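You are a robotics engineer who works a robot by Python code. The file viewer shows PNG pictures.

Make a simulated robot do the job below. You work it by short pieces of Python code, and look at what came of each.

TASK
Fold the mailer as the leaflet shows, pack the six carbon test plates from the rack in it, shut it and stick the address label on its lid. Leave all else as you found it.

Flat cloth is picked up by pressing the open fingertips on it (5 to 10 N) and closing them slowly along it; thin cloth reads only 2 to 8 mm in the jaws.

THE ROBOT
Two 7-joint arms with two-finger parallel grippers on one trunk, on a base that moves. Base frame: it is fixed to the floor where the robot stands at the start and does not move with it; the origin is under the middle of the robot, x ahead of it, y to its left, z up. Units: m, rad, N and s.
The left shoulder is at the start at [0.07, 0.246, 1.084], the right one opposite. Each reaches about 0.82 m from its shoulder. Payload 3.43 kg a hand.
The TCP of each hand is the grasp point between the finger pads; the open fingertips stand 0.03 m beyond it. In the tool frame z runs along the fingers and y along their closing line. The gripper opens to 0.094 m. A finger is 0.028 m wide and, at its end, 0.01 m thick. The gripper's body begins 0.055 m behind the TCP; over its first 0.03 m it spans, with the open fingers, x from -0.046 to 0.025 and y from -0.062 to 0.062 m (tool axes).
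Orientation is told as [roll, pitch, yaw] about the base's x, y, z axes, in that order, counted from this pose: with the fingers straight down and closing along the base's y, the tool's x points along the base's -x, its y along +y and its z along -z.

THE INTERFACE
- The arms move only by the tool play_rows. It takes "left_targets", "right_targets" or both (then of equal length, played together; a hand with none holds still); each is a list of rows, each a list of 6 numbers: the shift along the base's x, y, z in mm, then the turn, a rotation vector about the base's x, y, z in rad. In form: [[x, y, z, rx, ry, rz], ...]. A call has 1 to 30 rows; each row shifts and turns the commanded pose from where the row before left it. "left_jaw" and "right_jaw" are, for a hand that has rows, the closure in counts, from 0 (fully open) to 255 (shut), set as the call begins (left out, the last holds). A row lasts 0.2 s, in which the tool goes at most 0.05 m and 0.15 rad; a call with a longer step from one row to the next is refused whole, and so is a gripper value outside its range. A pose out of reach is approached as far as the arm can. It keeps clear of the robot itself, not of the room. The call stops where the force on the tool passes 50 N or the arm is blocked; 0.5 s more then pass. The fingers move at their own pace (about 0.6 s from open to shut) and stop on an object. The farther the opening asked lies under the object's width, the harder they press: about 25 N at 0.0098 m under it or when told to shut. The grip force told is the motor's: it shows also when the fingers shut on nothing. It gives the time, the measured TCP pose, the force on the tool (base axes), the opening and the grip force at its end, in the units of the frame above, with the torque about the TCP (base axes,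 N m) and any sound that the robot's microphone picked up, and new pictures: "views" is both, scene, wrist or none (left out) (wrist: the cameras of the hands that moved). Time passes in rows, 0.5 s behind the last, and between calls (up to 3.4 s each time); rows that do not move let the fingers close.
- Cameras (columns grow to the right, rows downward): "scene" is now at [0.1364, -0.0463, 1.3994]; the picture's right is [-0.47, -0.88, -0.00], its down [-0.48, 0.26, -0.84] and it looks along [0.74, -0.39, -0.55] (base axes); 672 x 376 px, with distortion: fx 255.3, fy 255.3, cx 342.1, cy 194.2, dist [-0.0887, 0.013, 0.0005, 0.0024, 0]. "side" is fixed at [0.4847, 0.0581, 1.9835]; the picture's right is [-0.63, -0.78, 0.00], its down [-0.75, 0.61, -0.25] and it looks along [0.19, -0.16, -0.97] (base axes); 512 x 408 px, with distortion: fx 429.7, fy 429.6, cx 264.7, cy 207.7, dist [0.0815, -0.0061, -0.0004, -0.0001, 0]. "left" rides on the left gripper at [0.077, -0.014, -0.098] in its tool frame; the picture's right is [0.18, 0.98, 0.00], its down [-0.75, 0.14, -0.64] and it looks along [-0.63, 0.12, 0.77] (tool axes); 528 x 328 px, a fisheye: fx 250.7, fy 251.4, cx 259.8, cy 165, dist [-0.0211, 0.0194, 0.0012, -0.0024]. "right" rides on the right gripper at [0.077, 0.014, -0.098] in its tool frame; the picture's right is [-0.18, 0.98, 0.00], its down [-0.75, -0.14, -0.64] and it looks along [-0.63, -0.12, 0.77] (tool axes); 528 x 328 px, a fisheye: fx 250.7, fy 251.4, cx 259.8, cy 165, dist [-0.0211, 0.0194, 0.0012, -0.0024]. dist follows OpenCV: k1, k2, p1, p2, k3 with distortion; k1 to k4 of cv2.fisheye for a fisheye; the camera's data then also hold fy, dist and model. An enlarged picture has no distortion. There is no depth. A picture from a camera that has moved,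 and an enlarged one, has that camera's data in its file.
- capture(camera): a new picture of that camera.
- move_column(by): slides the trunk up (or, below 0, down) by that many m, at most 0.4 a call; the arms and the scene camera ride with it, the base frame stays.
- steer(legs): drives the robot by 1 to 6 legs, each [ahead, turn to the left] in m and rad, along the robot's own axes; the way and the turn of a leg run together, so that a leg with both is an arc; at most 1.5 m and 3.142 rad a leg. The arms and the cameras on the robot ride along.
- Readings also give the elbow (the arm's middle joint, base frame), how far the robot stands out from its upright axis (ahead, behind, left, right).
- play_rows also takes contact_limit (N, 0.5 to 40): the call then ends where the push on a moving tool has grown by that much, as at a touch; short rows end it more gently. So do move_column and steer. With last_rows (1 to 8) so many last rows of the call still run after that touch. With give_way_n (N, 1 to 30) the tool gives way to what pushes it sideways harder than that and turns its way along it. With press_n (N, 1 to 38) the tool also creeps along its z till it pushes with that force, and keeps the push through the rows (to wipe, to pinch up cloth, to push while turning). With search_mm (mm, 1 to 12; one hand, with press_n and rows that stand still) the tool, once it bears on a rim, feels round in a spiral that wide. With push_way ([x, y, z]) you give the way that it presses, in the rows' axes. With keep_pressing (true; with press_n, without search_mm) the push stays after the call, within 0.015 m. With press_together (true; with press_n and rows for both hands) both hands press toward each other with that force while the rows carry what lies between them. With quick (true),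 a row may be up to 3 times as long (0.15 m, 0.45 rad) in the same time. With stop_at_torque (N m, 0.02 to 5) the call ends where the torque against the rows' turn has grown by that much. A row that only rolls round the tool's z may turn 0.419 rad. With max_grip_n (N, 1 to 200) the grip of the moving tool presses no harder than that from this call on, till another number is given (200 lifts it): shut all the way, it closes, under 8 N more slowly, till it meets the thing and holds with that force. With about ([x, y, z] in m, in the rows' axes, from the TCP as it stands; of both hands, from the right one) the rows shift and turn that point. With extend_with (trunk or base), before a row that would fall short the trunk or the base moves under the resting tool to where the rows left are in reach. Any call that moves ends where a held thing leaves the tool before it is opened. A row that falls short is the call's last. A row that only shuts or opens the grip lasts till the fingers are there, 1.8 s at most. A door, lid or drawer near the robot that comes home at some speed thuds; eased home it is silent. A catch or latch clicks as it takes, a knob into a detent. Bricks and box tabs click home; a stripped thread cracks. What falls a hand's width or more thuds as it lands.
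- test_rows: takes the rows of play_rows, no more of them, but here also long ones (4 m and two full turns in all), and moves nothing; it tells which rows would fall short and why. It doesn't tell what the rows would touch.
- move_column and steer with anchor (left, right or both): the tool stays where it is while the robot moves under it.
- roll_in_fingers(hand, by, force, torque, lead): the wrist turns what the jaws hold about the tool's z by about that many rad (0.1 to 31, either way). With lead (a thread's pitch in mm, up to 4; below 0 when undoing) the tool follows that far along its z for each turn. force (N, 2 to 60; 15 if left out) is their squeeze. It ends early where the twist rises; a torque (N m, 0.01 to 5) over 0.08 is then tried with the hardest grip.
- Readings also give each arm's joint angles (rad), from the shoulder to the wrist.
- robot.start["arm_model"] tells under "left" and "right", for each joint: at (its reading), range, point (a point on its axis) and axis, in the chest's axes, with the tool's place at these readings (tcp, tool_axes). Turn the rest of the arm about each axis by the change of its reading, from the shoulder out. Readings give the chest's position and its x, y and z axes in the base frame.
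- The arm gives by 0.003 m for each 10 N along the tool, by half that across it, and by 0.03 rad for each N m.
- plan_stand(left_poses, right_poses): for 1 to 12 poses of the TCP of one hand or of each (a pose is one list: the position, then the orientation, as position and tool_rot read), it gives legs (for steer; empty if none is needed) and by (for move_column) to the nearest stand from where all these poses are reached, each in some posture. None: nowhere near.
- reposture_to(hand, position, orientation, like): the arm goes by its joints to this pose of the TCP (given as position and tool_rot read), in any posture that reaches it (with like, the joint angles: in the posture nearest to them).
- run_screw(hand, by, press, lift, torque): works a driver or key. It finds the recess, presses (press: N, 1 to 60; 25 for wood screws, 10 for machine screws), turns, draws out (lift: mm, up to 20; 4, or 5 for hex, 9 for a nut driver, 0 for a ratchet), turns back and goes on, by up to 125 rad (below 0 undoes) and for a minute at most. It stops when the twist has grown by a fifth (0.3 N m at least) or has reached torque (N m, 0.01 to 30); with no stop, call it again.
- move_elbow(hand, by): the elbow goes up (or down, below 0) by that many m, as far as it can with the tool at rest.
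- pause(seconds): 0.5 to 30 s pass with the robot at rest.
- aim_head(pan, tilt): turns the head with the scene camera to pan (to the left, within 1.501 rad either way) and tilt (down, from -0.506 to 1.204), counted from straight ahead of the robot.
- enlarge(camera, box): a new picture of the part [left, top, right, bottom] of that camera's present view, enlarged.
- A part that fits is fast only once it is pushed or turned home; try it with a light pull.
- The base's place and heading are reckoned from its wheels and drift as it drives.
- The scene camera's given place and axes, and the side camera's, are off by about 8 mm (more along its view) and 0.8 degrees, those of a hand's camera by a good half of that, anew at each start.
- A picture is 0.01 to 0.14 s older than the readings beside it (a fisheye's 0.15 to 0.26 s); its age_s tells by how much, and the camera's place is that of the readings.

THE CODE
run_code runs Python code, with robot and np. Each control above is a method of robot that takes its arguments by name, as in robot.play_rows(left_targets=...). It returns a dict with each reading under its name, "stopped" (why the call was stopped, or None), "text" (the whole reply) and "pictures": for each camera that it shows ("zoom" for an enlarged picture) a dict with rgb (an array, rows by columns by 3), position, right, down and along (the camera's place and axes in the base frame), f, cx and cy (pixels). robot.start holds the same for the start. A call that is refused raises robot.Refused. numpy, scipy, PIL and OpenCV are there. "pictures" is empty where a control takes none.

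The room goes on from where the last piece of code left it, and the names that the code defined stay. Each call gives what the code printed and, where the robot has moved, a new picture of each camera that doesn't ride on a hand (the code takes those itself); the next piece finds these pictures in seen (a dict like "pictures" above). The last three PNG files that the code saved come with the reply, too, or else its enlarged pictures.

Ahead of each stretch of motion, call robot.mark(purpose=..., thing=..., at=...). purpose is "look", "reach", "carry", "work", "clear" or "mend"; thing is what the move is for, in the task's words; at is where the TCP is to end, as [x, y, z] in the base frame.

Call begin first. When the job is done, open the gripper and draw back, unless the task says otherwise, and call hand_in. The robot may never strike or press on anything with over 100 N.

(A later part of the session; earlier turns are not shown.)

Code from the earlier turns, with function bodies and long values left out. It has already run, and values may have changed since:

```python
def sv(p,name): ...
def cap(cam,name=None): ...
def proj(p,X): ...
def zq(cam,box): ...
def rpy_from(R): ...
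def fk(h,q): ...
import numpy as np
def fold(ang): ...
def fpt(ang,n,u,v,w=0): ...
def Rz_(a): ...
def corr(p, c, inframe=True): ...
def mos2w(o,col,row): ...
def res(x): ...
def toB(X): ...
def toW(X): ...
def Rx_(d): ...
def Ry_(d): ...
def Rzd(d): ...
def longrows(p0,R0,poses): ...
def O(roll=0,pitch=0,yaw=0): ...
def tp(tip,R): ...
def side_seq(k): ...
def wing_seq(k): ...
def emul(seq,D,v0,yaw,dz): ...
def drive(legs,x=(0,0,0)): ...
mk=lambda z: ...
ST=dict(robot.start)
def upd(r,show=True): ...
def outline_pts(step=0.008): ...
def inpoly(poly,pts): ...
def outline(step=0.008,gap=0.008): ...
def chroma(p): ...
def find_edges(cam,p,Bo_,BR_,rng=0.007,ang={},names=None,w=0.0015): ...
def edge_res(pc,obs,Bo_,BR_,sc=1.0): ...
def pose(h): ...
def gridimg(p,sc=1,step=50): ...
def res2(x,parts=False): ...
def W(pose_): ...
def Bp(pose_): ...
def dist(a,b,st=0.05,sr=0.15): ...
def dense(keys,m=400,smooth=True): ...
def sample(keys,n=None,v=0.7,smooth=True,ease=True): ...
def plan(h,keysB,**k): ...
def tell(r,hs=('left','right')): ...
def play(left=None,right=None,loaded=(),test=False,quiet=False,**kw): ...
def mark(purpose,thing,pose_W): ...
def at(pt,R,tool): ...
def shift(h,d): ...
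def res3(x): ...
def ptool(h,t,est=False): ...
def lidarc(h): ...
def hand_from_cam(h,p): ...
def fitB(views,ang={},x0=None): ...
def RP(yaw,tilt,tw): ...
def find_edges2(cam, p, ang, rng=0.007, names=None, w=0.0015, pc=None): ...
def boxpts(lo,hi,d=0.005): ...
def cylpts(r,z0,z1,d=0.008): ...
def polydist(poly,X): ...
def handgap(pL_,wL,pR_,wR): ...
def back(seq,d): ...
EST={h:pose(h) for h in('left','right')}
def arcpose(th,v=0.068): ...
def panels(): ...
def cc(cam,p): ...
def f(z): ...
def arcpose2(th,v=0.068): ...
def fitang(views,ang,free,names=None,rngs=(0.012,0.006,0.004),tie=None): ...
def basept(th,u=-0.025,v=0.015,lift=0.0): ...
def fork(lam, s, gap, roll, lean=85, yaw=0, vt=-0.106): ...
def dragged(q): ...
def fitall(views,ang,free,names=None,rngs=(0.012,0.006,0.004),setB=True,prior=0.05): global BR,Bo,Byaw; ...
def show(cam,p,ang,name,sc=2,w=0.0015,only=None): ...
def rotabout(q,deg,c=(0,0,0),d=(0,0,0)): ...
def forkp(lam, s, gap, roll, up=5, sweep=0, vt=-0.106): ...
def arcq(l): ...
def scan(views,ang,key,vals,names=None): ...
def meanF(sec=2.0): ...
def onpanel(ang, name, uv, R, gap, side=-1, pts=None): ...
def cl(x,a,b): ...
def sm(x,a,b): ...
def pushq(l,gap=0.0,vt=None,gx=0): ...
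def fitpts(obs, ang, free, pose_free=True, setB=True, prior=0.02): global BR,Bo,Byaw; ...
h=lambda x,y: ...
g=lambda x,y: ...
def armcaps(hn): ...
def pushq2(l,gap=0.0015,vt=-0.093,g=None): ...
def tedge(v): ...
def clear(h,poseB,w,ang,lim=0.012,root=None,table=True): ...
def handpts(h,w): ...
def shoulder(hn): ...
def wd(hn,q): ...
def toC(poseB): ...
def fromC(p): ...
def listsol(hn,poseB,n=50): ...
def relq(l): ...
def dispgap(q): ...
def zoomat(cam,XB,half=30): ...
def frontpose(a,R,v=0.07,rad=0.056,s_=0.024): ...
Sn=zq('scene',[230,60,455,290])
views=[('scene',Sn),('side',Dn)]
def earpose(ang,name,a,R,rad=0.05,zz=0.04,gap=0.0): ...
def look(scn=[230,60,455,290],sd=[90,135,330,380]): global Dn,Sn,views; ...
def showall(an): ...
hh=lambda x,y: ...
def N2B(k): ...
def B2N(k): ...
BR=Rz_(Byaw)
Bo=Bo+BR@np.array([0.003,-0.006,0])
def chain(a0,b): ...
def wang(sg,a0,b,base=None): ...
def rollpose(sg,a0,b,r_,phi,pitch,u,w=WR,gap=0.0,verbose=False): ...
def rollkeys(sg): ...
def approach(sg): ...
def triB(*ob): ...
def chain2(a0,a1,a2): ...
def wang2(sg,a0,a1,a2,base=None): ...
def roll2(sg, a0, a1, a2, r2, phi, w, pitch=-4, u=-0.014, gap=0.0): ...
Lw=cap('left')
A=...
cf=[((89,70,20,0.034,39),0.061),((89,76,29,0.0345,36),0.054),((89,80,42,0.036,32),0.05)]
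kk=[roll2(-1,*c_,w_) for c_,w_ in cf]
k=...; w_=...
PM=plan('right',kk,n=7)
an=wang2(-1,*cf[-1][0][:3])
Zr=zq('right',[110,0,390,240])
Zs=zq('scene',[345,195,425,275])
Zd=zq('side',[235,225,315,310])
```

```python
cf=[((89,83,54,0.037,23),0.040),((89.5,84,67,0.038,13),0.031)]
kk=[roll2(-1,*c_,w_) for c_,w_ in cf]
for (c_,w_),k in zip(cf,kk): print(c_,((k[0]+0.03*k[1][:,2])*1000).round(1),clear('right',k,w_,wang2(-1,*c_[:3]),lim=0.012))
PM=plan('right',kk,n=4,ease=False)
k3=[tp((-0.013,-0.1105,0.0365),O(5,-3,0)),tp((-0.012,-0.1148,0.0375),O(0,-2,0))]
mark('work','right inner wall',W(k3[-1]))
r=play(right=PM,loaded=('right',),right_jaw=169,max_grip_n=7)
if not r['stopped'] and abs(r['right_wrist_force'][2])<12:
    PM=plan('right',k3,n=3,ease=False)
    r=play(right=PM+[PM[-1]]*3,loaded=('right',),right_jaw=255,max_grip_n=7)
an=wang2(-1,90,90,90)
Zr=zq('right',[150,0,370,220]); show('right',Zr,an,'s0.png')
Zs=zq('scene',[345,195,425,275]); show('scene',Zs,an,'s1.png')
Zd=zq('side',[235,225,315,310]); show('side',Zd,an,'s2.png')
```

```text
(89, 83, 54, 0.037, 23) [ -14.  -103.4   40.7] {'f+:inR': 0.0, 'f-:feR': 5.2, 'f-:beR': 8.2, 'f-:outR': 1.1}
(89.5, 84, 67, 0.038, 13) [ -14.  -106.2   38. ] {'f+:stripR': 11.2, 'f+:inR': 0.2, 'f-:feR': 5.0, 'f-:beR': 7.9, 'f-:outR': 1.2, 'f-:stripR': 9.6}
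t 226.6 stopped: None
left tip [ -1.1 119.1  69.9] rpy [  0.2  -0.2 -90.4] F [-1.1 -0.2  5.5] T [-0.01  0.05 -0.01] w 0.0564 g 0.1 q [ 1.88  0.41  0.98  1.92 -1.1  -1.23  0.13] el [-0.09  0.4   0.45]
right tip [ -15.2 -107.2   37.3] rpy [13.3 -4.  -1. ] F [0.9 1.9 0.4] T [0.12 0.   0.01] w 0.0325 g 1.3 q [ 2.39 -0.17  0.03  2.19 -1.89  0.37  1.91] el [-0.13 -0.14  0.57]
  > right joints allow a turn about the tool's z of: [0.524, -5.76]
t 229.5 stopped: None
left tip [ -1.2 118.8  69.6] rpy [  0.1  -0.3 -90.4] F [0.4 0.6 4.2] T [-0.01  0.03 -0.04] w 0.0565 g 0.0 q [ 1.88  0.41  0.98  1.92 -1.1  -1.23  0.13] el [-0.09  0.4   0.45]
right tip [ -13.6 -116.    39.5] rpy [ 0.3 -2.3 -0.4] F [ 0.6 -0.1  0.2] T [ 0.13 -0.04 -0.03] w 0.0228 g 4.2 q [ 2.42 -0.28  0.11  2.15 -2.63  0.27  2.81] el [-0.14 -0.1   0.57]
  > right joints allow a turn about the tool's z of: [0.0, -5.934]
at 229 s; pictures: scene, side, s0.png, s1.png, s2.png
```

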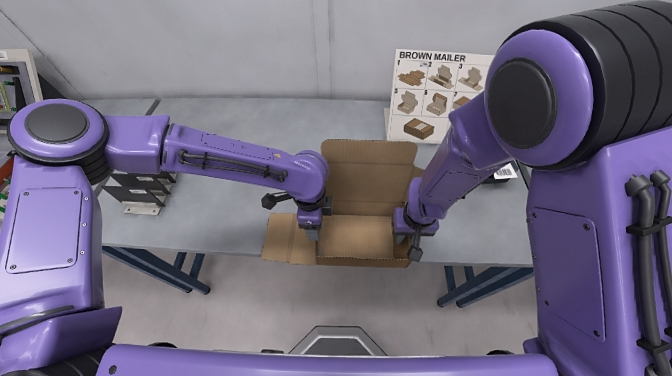

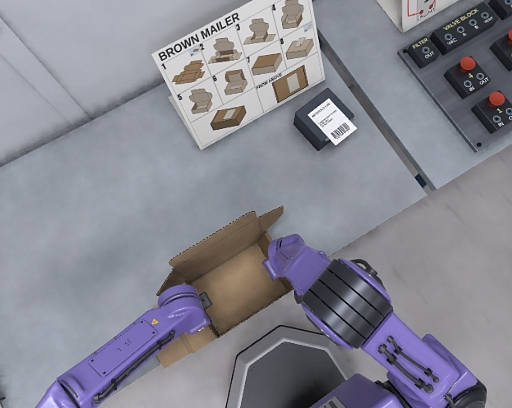

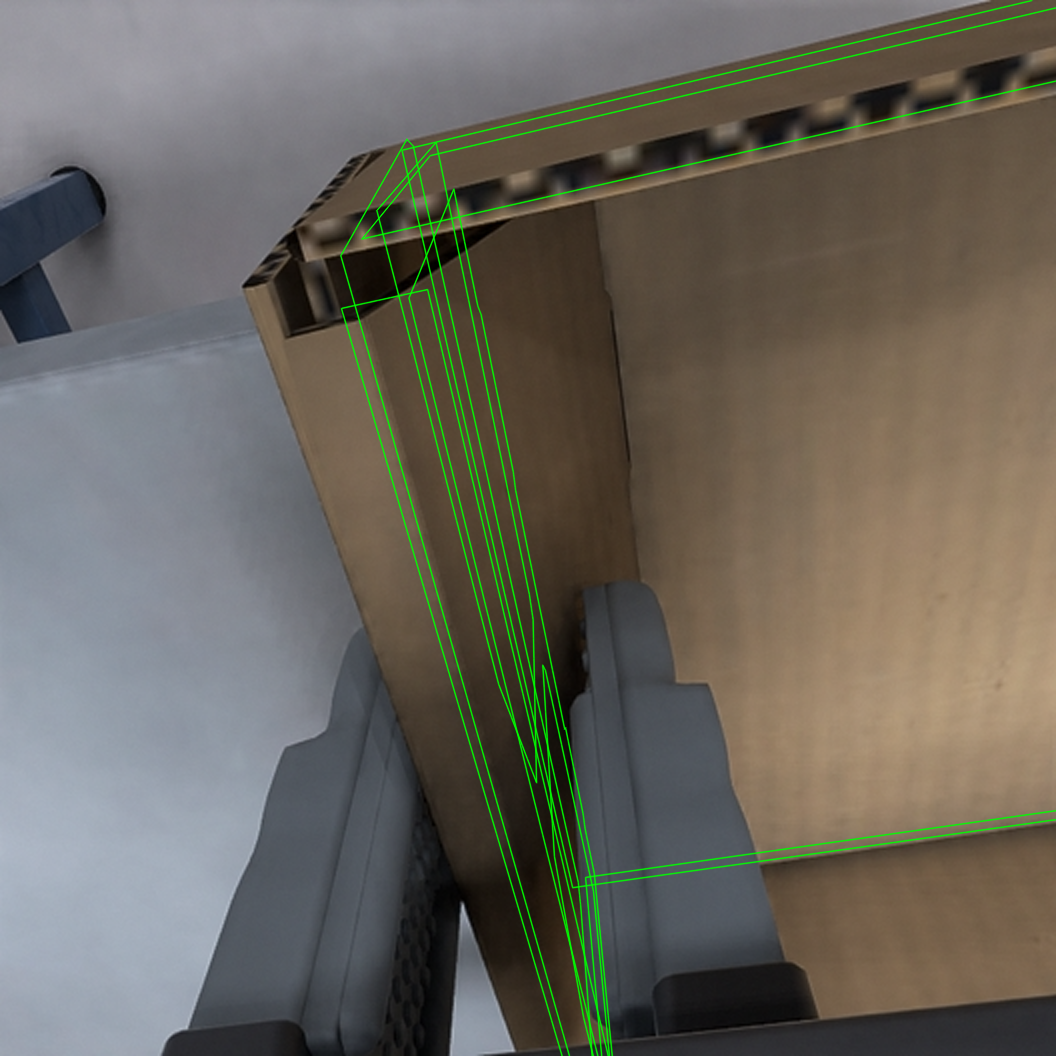

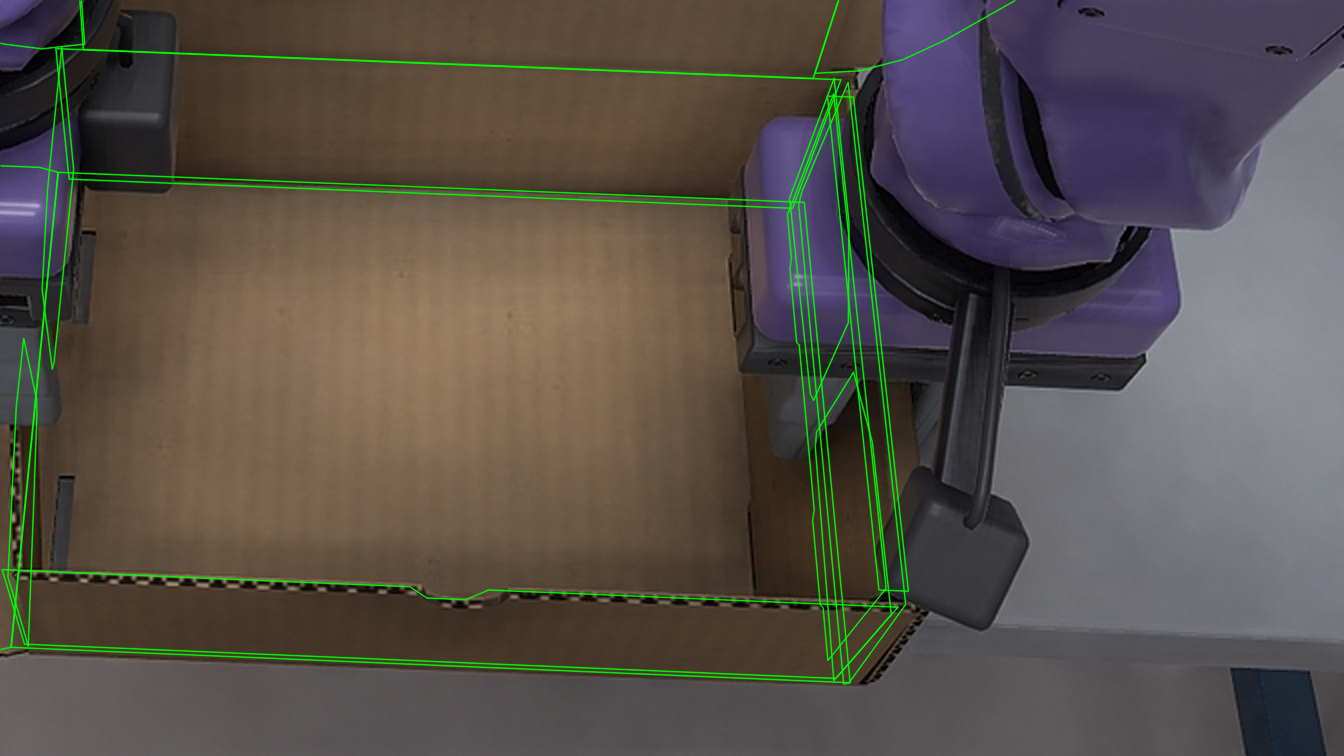

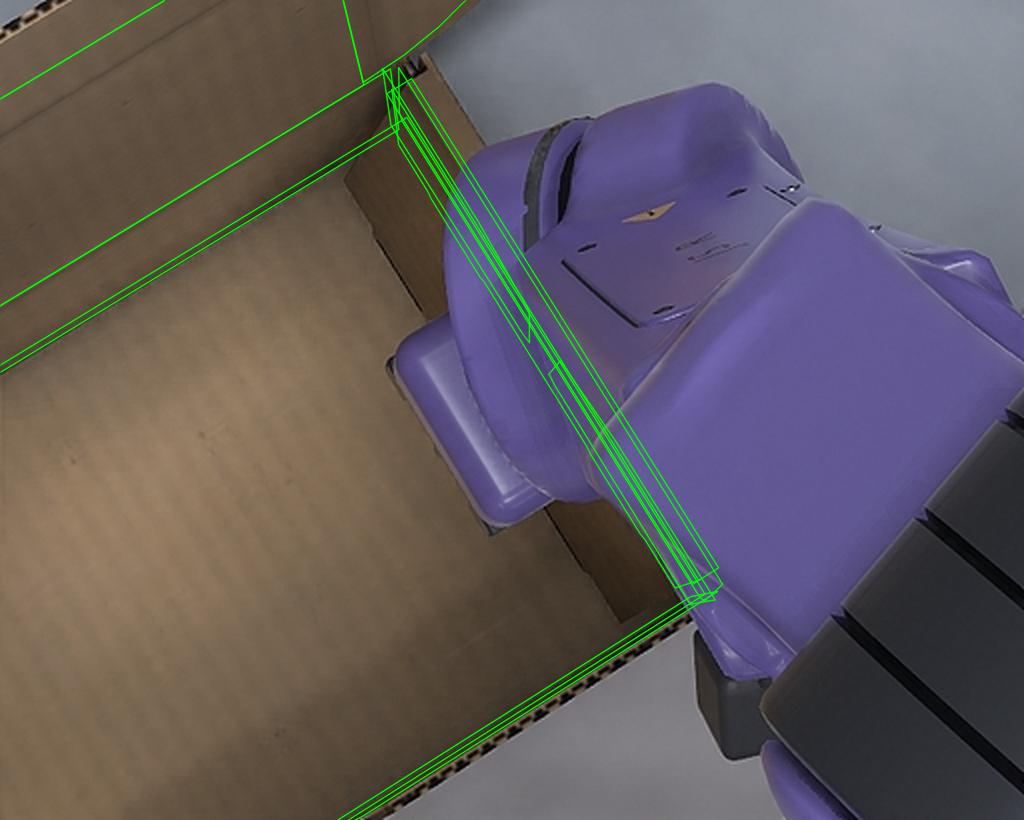

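```python
EST['right']=pose('right')
r=play(right=[EST['right']]*4,loaded=('right',),right_jaw=255,max_grip_n=16)
print(r['text'])
Zr=zq('right',[150,0,370,220]); sv(Zr,'s0.png')
Zs=zq('scene',[345,195,425,275]); sv(Zs,'s1.png')
Zd=zq('side',[235,225,315,310]); sv(Zd,'s2.png')
```

```text
t 230.6 stopped: None
left tip [ -1.3 118.8  69.6] rpy [  0.1  -0.3 -90.4] F [-0.8  1.3  4.2] T [0.02 0.01 0.  ] w 0.0565 g 0.1 q [ 1.88  0.41  0.98  1.92 -1.1  -1.23  0.13] el [-0.09  0.4   0.45]
right tip [ -14.1 -115.    38.3] rpy [ 1.  -2.3 -0.5] F [0.  1.6 0.9] T [ 0.44 -0.06 -0.07] w 0.0211 g 13.6 q [ 2.42 -0.26  0.11  2.15 -2.62  0.26  2.8 ] el [-0.14 -0.11  0.57]
  > right joints allow a turn about the tool's z of: [0.0, -5.934]
time_s: 230.6
left_position: [0.5911, 0.1803, 0.951]
left_tool_rot: [0.001, -0.005, -1.696]
left_wrist_force: [-0.6, 1.4, 4.2]
left_mean force: [-0.27, -0.04, 4.28]
left_torque: [0.02, 0.01, 0.0]
left_width: 0.0565
left_grasp_force: 0.1
left_joint angles: [1.88, 0.412, 0.979, 1.925, -1.103, -1.225, 0.126]
left_elbow: [0.5379, 0.4675, 1.3061]
right_position: [0.5495, -0.0508, 0.9197]
right_tool_rot: [0.017, -0.041, -0.127]
right_wrist_force: [0.2, 1.6, 0.9]
right_mean force: [0.73, 1.04, 0.57]
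right_torque: [0.43, -0.11, -0.07]
right_width: 0.0211
right_grasp_force: 13.6
right_joint angles: [2.417, -0.264, 0.108, 2.152, -2.625, 0.265, 2.801]
right_elbow: [0.4312, -0.0317, 1.4256]
right joints allow a turn about the tool's z of: [0.0, -5.934]
trunk travel left (down, up): [-0.816, 0.024]
robot x, y, heading: [0.1708, 0.1627, -0.089]
stands out: [0.469, 0.272, 0.411, 0.313]
chest position: [0.1691, 0.1609, 1.2372]
chest axes: [[0.9957, -0.0923, 0.0003], [0.0923, 0.9957, 0.0], [-0.0003, 0.0, 1.0]]
head pan, tilt: [0.002, 0.977]
at 231 s; pictures: scene, side, s0.png, s1.png, s2.png
```

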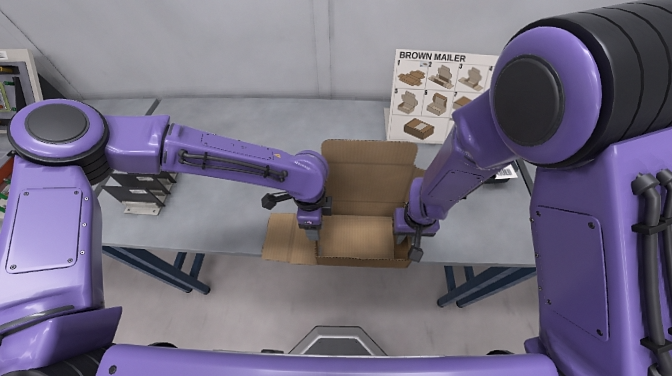

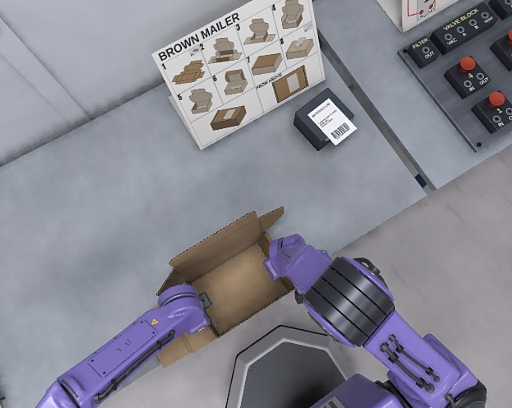

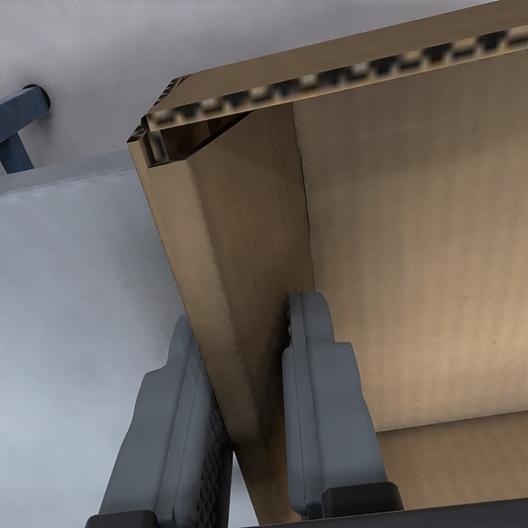

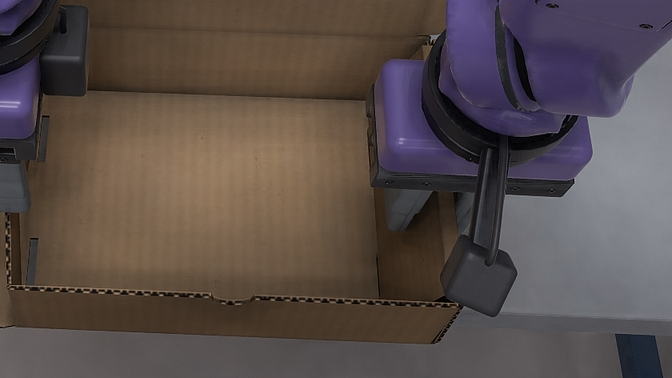

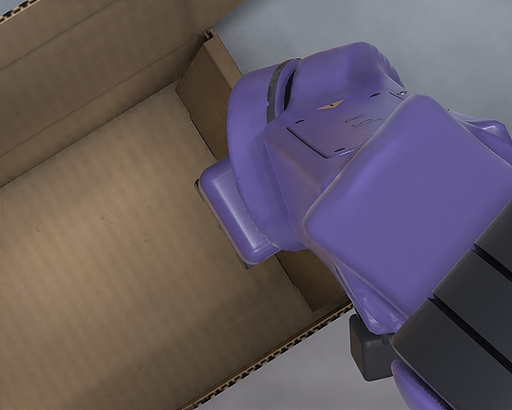

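```python
look([235,60,480,300],[110,135,350,390])
Bo=Bo+BR@np.array([0,-0.006,0])
A=wang2(-1,89,85,79)
A=fitall(views,A,['back','lid'],names=['inL','outL','tuck','dustL','base','front'],rngs=(0.008,0.005,0.004),prior=0.02)
Zr=zq('right',[190,0,330,140]); show('right',Zr,A,'s0.png')
Zs=zq('scene',[380,225,415,270]); show('scene',Zs,A,'s1.png')
Zd=zq('side',[250,228,300,295]); show('side',Zd,A,'s2.png')
k=Bp(pose('right')); w_=ST['right_width']
for s_ in (1,-1):
    print([((k[0]+k[1]@np.array([x,s_*w_/2,0.03]))*1000).round(1) for x in (-0.014,0.014)])
```

```text
moved mm [2.3 1.1] deg 0.74 {'lid': -11.5, 'back': 94.7, 'beL': 90.0, 'beR': 90.0, 'tuck': 1.5, 'front': 87.0, 'feL': 87.0, 'feR': 90.0, 'dustL': 18.0, 'outL': 0.0, 'outR': 89.0, 'inL': 0.0, 'inR': 79.0, 'stripR': 85.0} [53, 24] med 0.26
[array([ -3.5, -99.6,  39.1]), array([-31.5, -99. ,  37.9])]
[array([  -4. , -120.7,   38.7]), array([ -32. , -120.1,   37.6])]
at 231 s; pictures: s0.png, s1.png, s2.png
```

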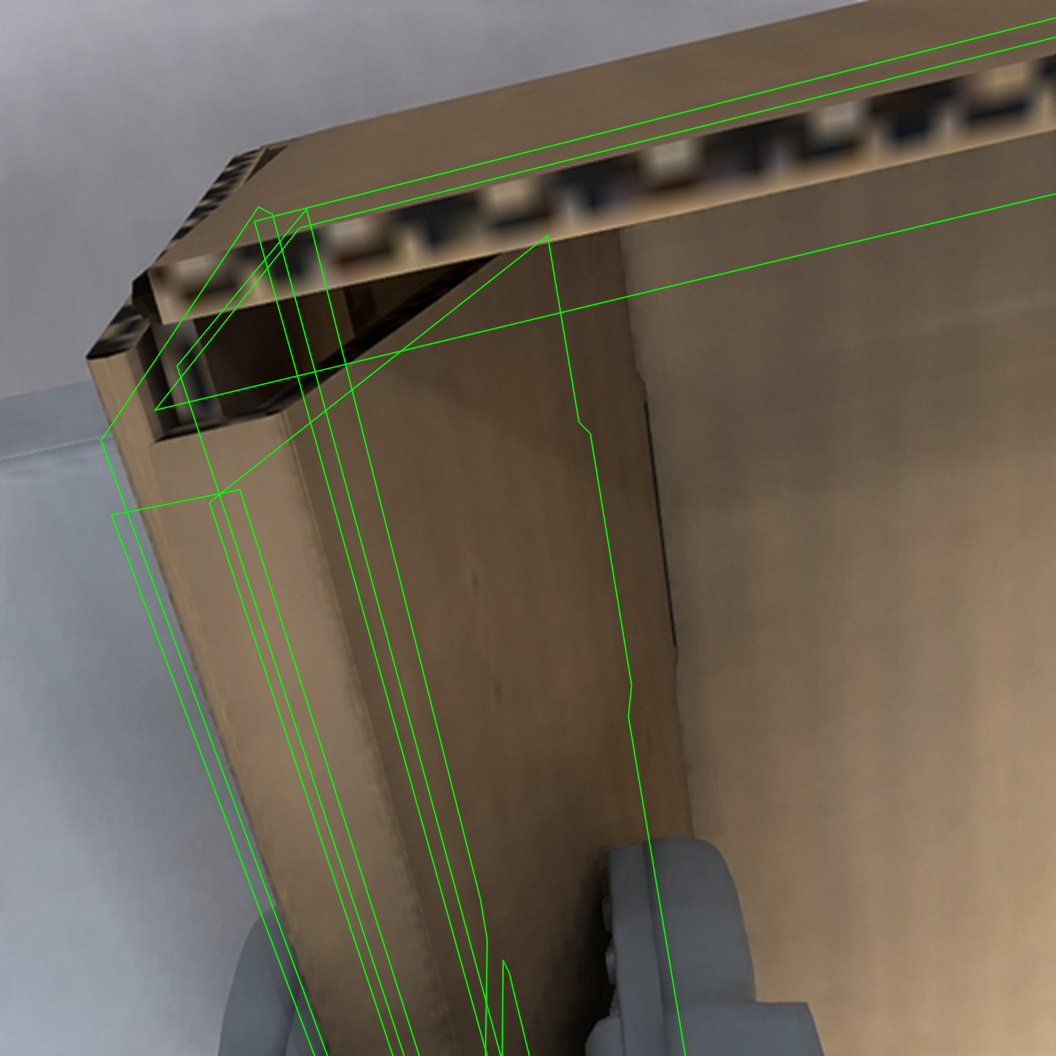

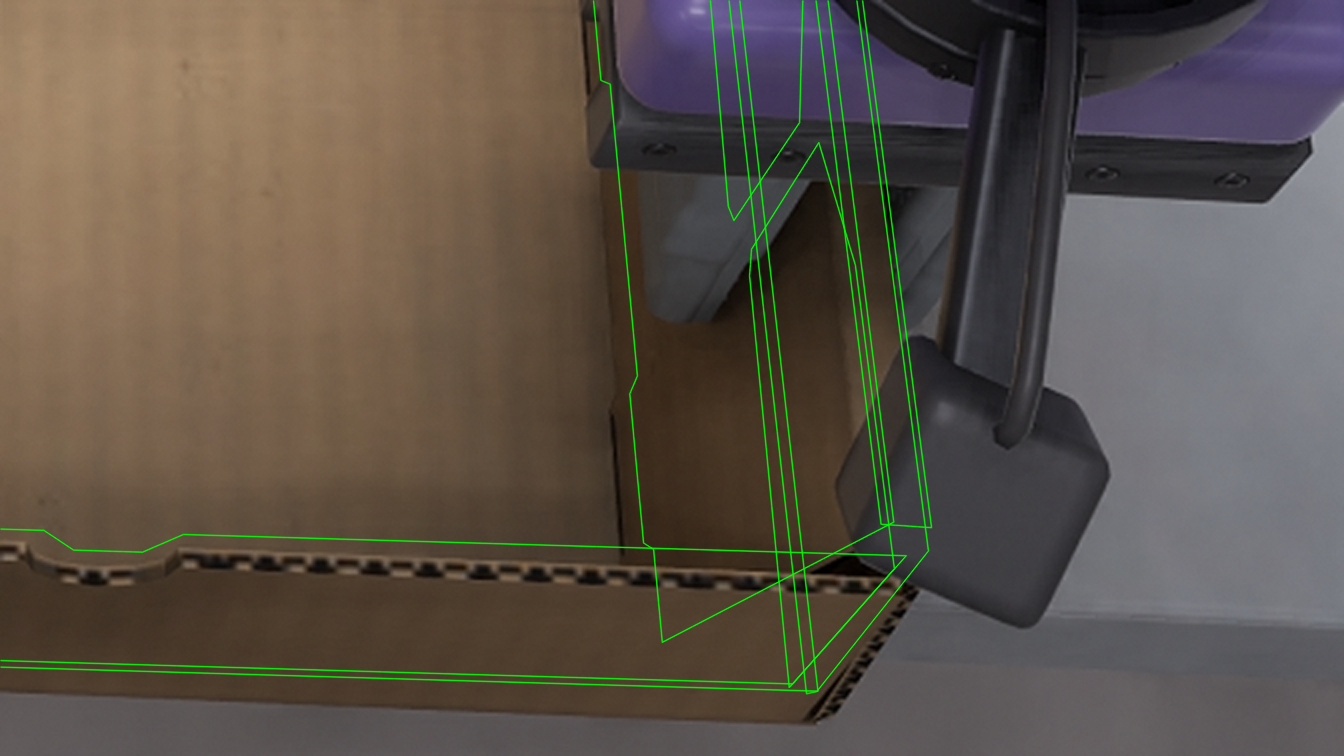

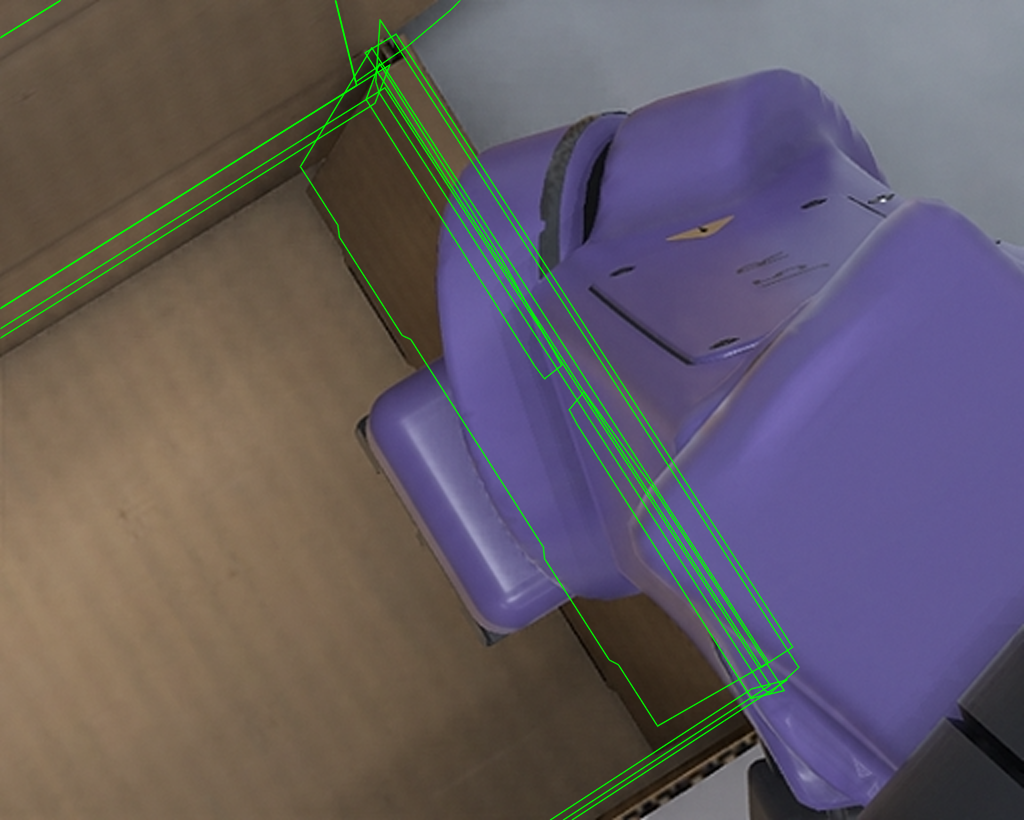

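```python
obsL=[]
for c_,p_ in views:
    for uu in (-70.8,70.8):
        X=toW(fpt(A,'inL',uu/1000,0.2684,0.0015)); obsL.append((c_,p_,proj(cc(c_,p_),np.atleast_2d(X))[0],'inL',uu,268.4,1.5))
obs=obsL+[('right',Zr,hh(88,357),'outR',-77.8,-191.1,-1.5),('right',Zr,hh(158,296),'front',-149.1,-114.7,0),('right',Zr,hh(235,152),'outR',-77.0,-120,-1.5),
('right',Zr,hh(643,385),'inR',-53.6,-271.5,-1.5),('right',Zr,hh(678,655),'inR',-28.3,-271.5,-1.5),('right',Zr,hh(285,411),'inR',-73.8,-198.7,-1.5),
('scene',Zs,hh(826,720),'outR',-77.0,-120,-1.5),('scene',Zs,hh(612,403),'inR',-28.3,-271.5,-1.5),('scene',Zs,hh(912,586),'front',-149.1,-114.7,0),
('side',Zd,hh(307,190),'inR',70.8,-268.4,-1.5),('side',Zd,hh(652,750),'inR',-70.8,-268.4,-1.5),('side',Zd,hh(402,36),'outR',77.8,-191.1,-1.5)]
A.update(back=87,lid=-3)
A=fitpts(obs,A,['outR','stripR','inR','front'],prior=0.01)
show('right',Zr,A,'s0.png',w=-0.0015); show('scene',Zs,A,'s1.png',w=-0.0015); show('scene',Sn,A,'s2.png')
k=Bp(pose('right')); w_=ST['right_width']
for s_ in (1,-1):
    print([((k[0]+k[1]@np.array([x,s_*w_/2,0.03]))*1000).round(1) for x in (-0.014,0.014)])
print('tab',fpt(A,'inR',-0.04,-0.2715,0.0015),fpt(A,'inR',-0.04,-0.2715,-0.0015),'crease2',fpt(A,'inR',0,-0.1987,0),'top',fpt(A,'outR',0,-0.1911,-0.0015))
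print(clear('right',k,w_,A))
```

```text
moved [-3.1  0.1] -0.66 {'lid': -3.0, 'back': 87.0, 'beL': 90.0, 'beR': 90.0, 'tuck': 1.5, 'front': 87.9, 'feL': 87.0, 'feR': 90.0, 'dustL': 18.0, 'outL': 0.0, 'outR': 91.1, 'inL': 0.0, 'inR': 105.5, 'stripR': 56.9} res [0.8 0.7 0.8 0.7 0.6 1.  0.6 1.  1.  0.7 0.4 0.8 1.3 2.2 0.8 1.2]
[array([  0.7, -99.7,  39.1]), array([-27.3, -99.4,  37.9])]
[array([   0.5, -120.8,   38.7]), array([ -27.5, -120.5,   37.6])]
tab [-0.04   -0.0913  0.0065] [-0.04   -0.0884  0.0074] crease2 [ 0.     -0.1105  0.0768] top [ 0.     -0.1184  0.0728]
{'f+:stripR': 8.7, 'f+:inR': -1.2, 'f-:feR': 4.2, 'f-:beR': 7.0, 'f-:outR': 1.4, 'f-:stripR': 2.8, 'f-:inR': 9.2}
at 231 s; pictures: s0.png, s1.png, s2.png
```

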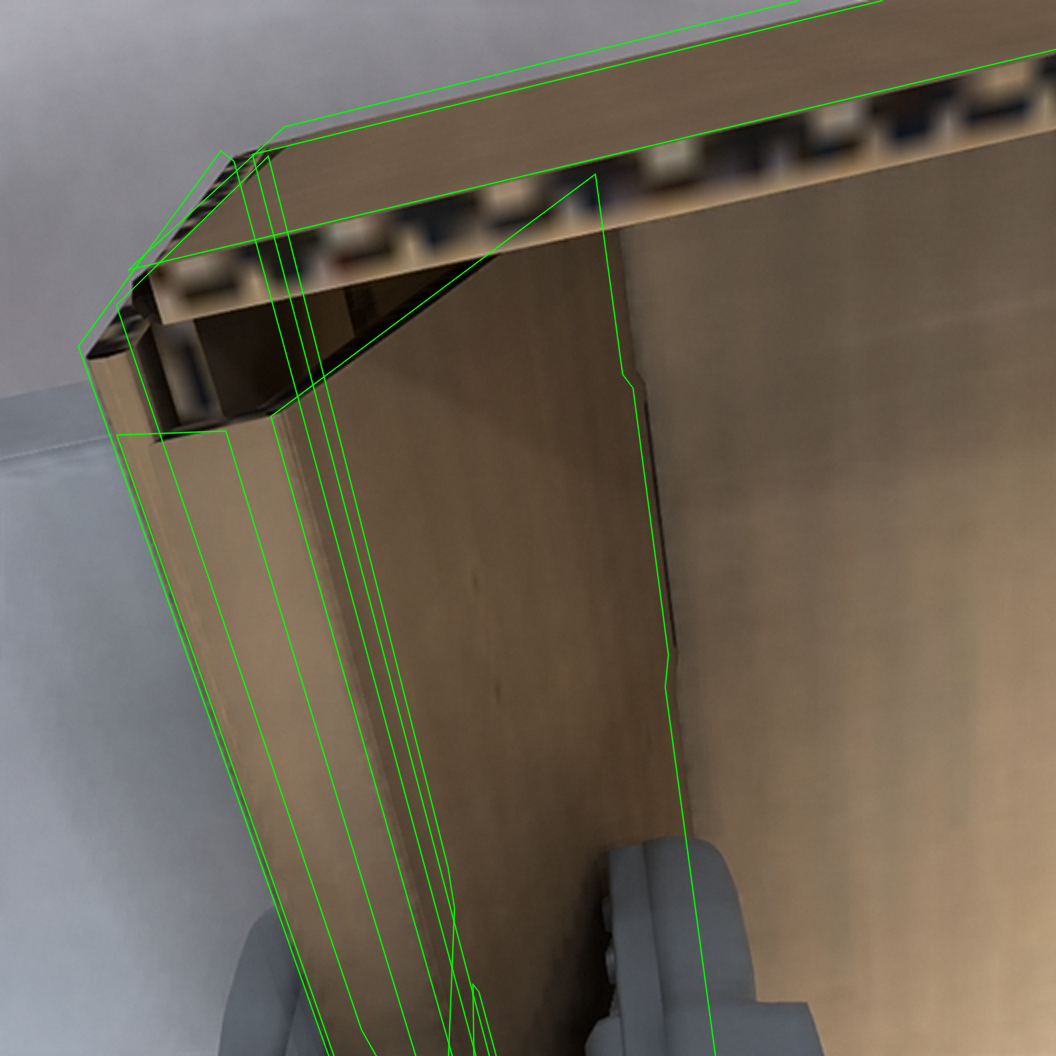

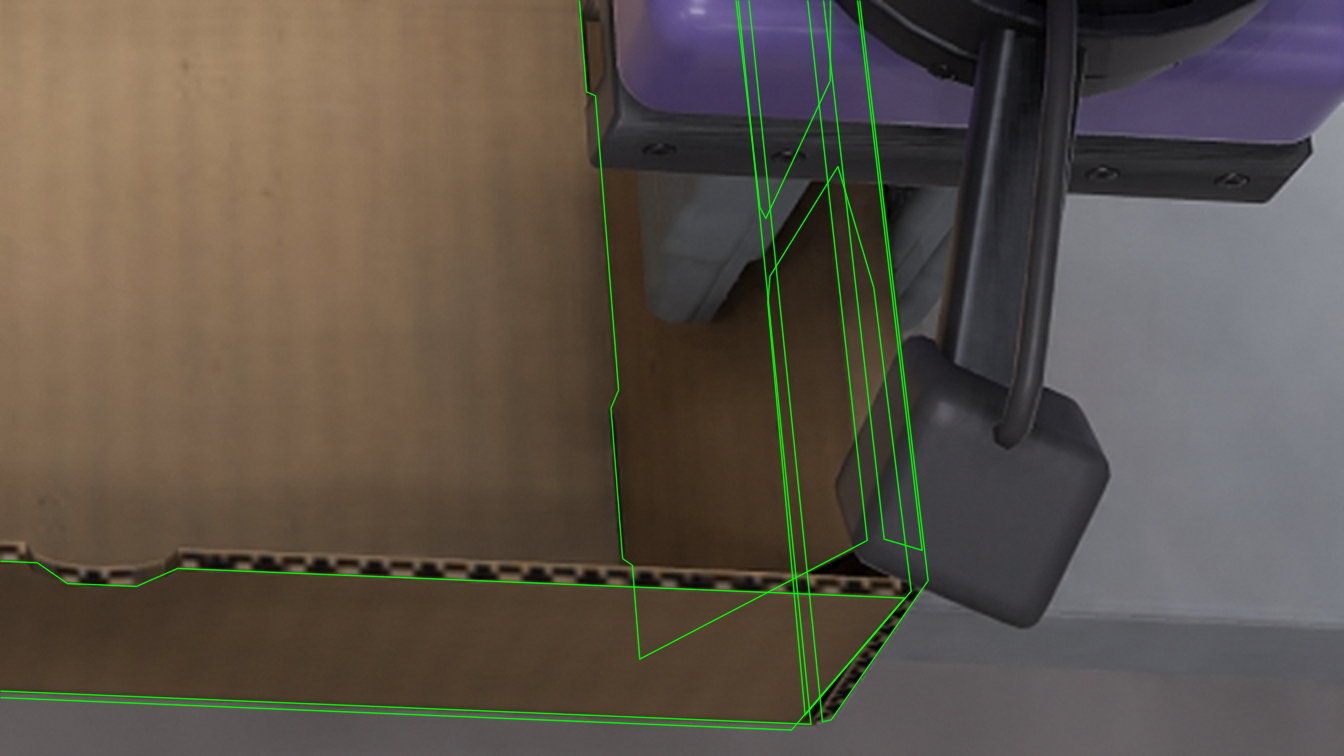

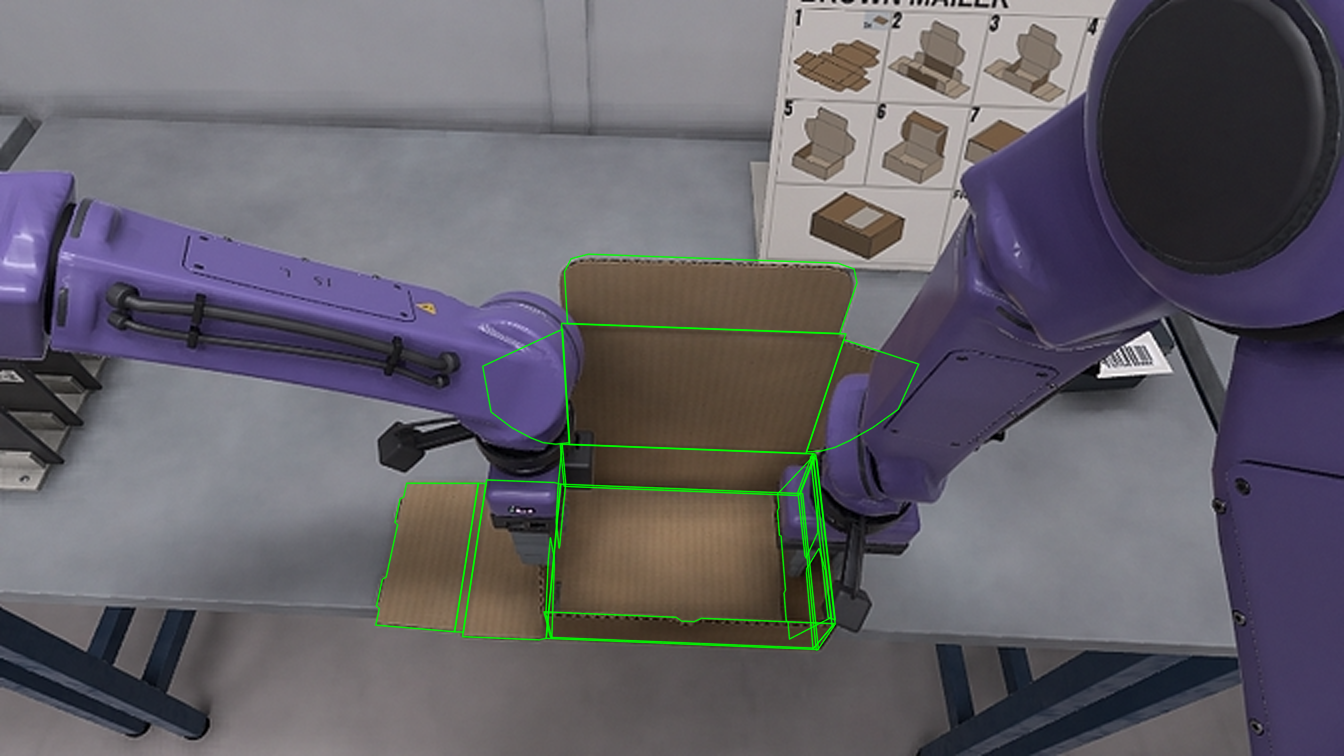

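```python
A=wang2(-1,90,88,75)
EST['right']=pose('right')
k4=tp((-0.013,-0.1075,0.0205),O(3,-3,0))
PM=plan('right',[k4],n=4)
mark('work','right inner wall (tabs into their slots)',W(k4))
r=play(right=PM,loaded=('right',),right_jaw=168,max_grip_n=16)
Zr=zq('right',[150,0,370,220]); sv(Zr,'s0.png')
if not r['stopped'] and abs(r['right_wrist_force'][2])<10:
    k5=tp((-0.013,-0.1135,0.0215),O(2,-3,0))
    PM=plan('right',[k5],n=2,ease=False)
    r=play(right=PM+[PM[-1]]*3,loaded=('right',),right_jaw=255,max_grip_n=16)
    print(r['text'][-200:])
Zr=zq('right',[150,0,370,220]); sv(Zr,'s1.png')
Zs=zq('scene',[345,195,425,275]); sv(Zs,'s2.png')
```

```text
t 231.7 stopped: None
left tip [ -0.3 123.9  69.4] rpy [  0.2  -0.2 -90.4] F [0.2 0.2 4.5] T [-0.03  0.02 -0.01] w 0.0565 g 0.0 q [ 1.88  0.41  0.98  1.92 -1.1  -1.23  0.13] el [-0.09  0.4   0.45]
right tip [ -14.1 -106.2   20.6] rpy [ 1.9 -2.6  0.2] F [0.1 1.2 2.1] T [ 0.07  0.04 -0.01] w 0.0322 g 0.7 q [ 2.35 -0.25  0.1   2.13 -2.5   0.22  2.68] el [-0.12 -0.11  0.56]
  > right joints allow a turn about the tool's z of: [0.349, -5.934]
t 232.9 stopped: None
left tip [  1.3 123.7  69.8] rpy [  0.2  -0.2 -90.4] F [ 0.  -0.9  3.2] T [-0.03  0.01 -0.01] w 0.0564 g 0.1 q [ 1.88  0.41  0.98  1.92 -1.1  -1.23  0.13] el [-0.08  0.4   0.45]
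right tip [ -13.2 -112.2   23. ] rpy [ 1.8 -2.4  0. ] F [-0.4  1.8  1.6] T [ 0.56  0.1  -0.07] w 0.0253 g 12.8 q [ 2.36 -0.27  0.08  2.13 -2.41  0.24  2.58] el [-0.13 -0.11  0.56]
  > right joints allow a turn about the tool's z of: [0.175, -5.934]
nds out: [0.469, 0.272, 0.412, 0.313]
chest position: [0.1694, 0.1618, 1.2364]
chest axes: [[0.9957, -0.0922, 0.0002], [0.0922, 0.9957, -0.0003], [-0.0002, 0.0003, 1.0]]
head pan, tilt: [0.002, 0.977]
at 233 s; pictures: scene, side, s0.png, s1.png, s2.png
```

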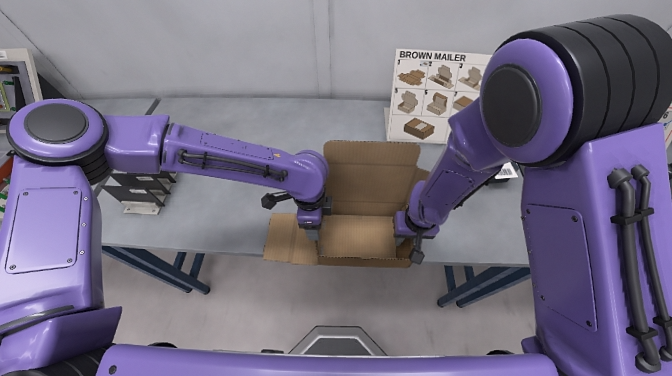

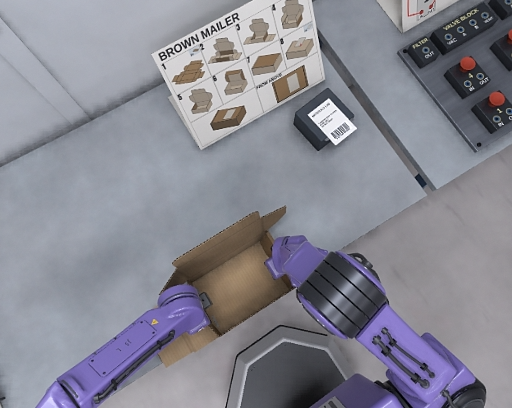

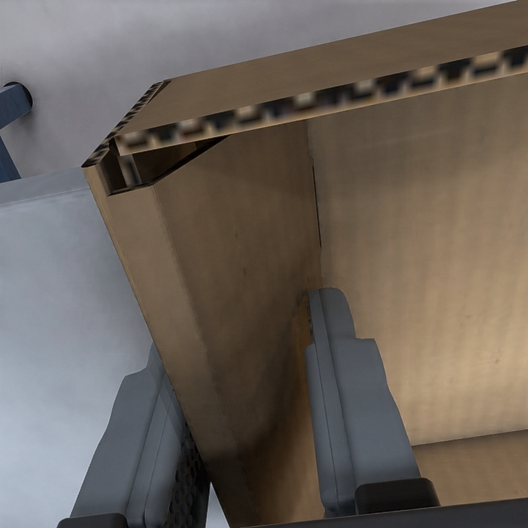

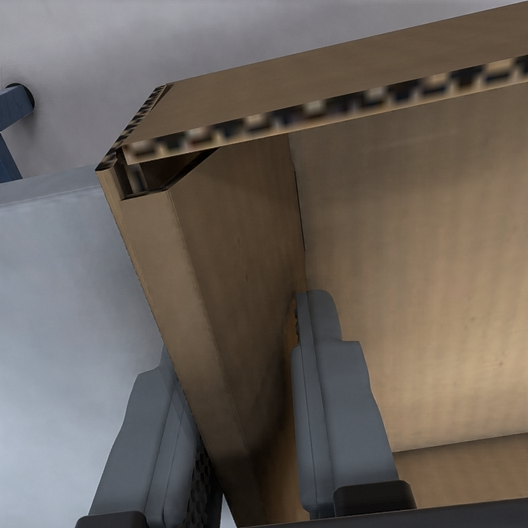

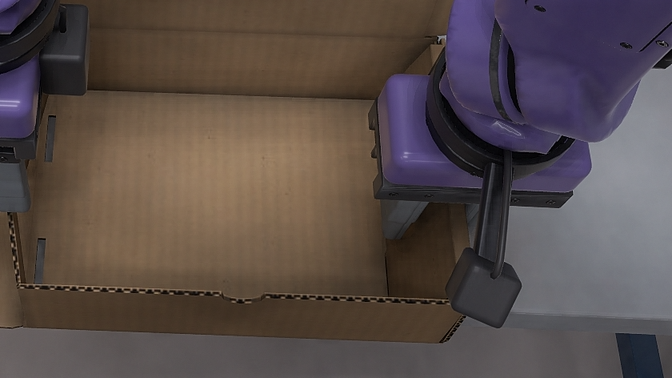

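```python
look([235,60,480,300],[110,135,350,390])
Bo=Bo+BR@np.array([0,-0.004,0])
A=wang2(-1,89,88,75)
A=fitall(views,A,[],names=['inL','outL','base'],rngs=(0.008,0.005,0.004),prior=0.02)
Zr=zq('right',[170,0,340,170]); show('right',Zr,A,'s0.png',w=-0.0015); show('scene',Sn,A,'s1.png'); Lw=cap('left'); show('left',Lw,A,'s2.png')
k=Bp(pose('right')); w_=ST['right_width']
for s_ in (1,-1):
    print([((k[0]+k[1]@np.array([x,s_*w_/2,0.03]))*1000).round(1) for x in (-0.014,0.014)])
print(np.degrees(rpy_from(k[1])),ptool('left',(0,0,0.03)))
EST['right']=pose('right')
for ph in (0,-2):
    play(right=plan('right',[tp((-0.010,-0.104,0.010),O(ph,-2,0))],n=4),test=True)
```

```text
moved mm [-0.  -1.1] deg 0.16 {'lid': -3.0, 'back': 87.0, 'beL': 90.0, 'beR': 90.0, 'tuck': 1.5, 'front': 87.9, 'feL': 87.0, 'feR': 90.0, 'dustL': 18.0, 'outL': 0.0, 'outR': 89.0, 'inL': 0.0, 'inR': 75.0, 'stripR': 88.0} [22, 11] med 0.31
[array([  0.5, -94.5,  24. ]), array([-27.5, -94.4,  22.8])]
[array([   0.5, -119.8,   23.2]), array([ -27.5, -119.7,   22.1])]
[ 1.7762 -2.4064 -0.1556] [0.0016 0.1287 0.0698]
4 rows: every row is in reach
4 rows: every row is in reach
at 233 s; pictures: scene, side, s0.png, s1.png, s2.png
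```

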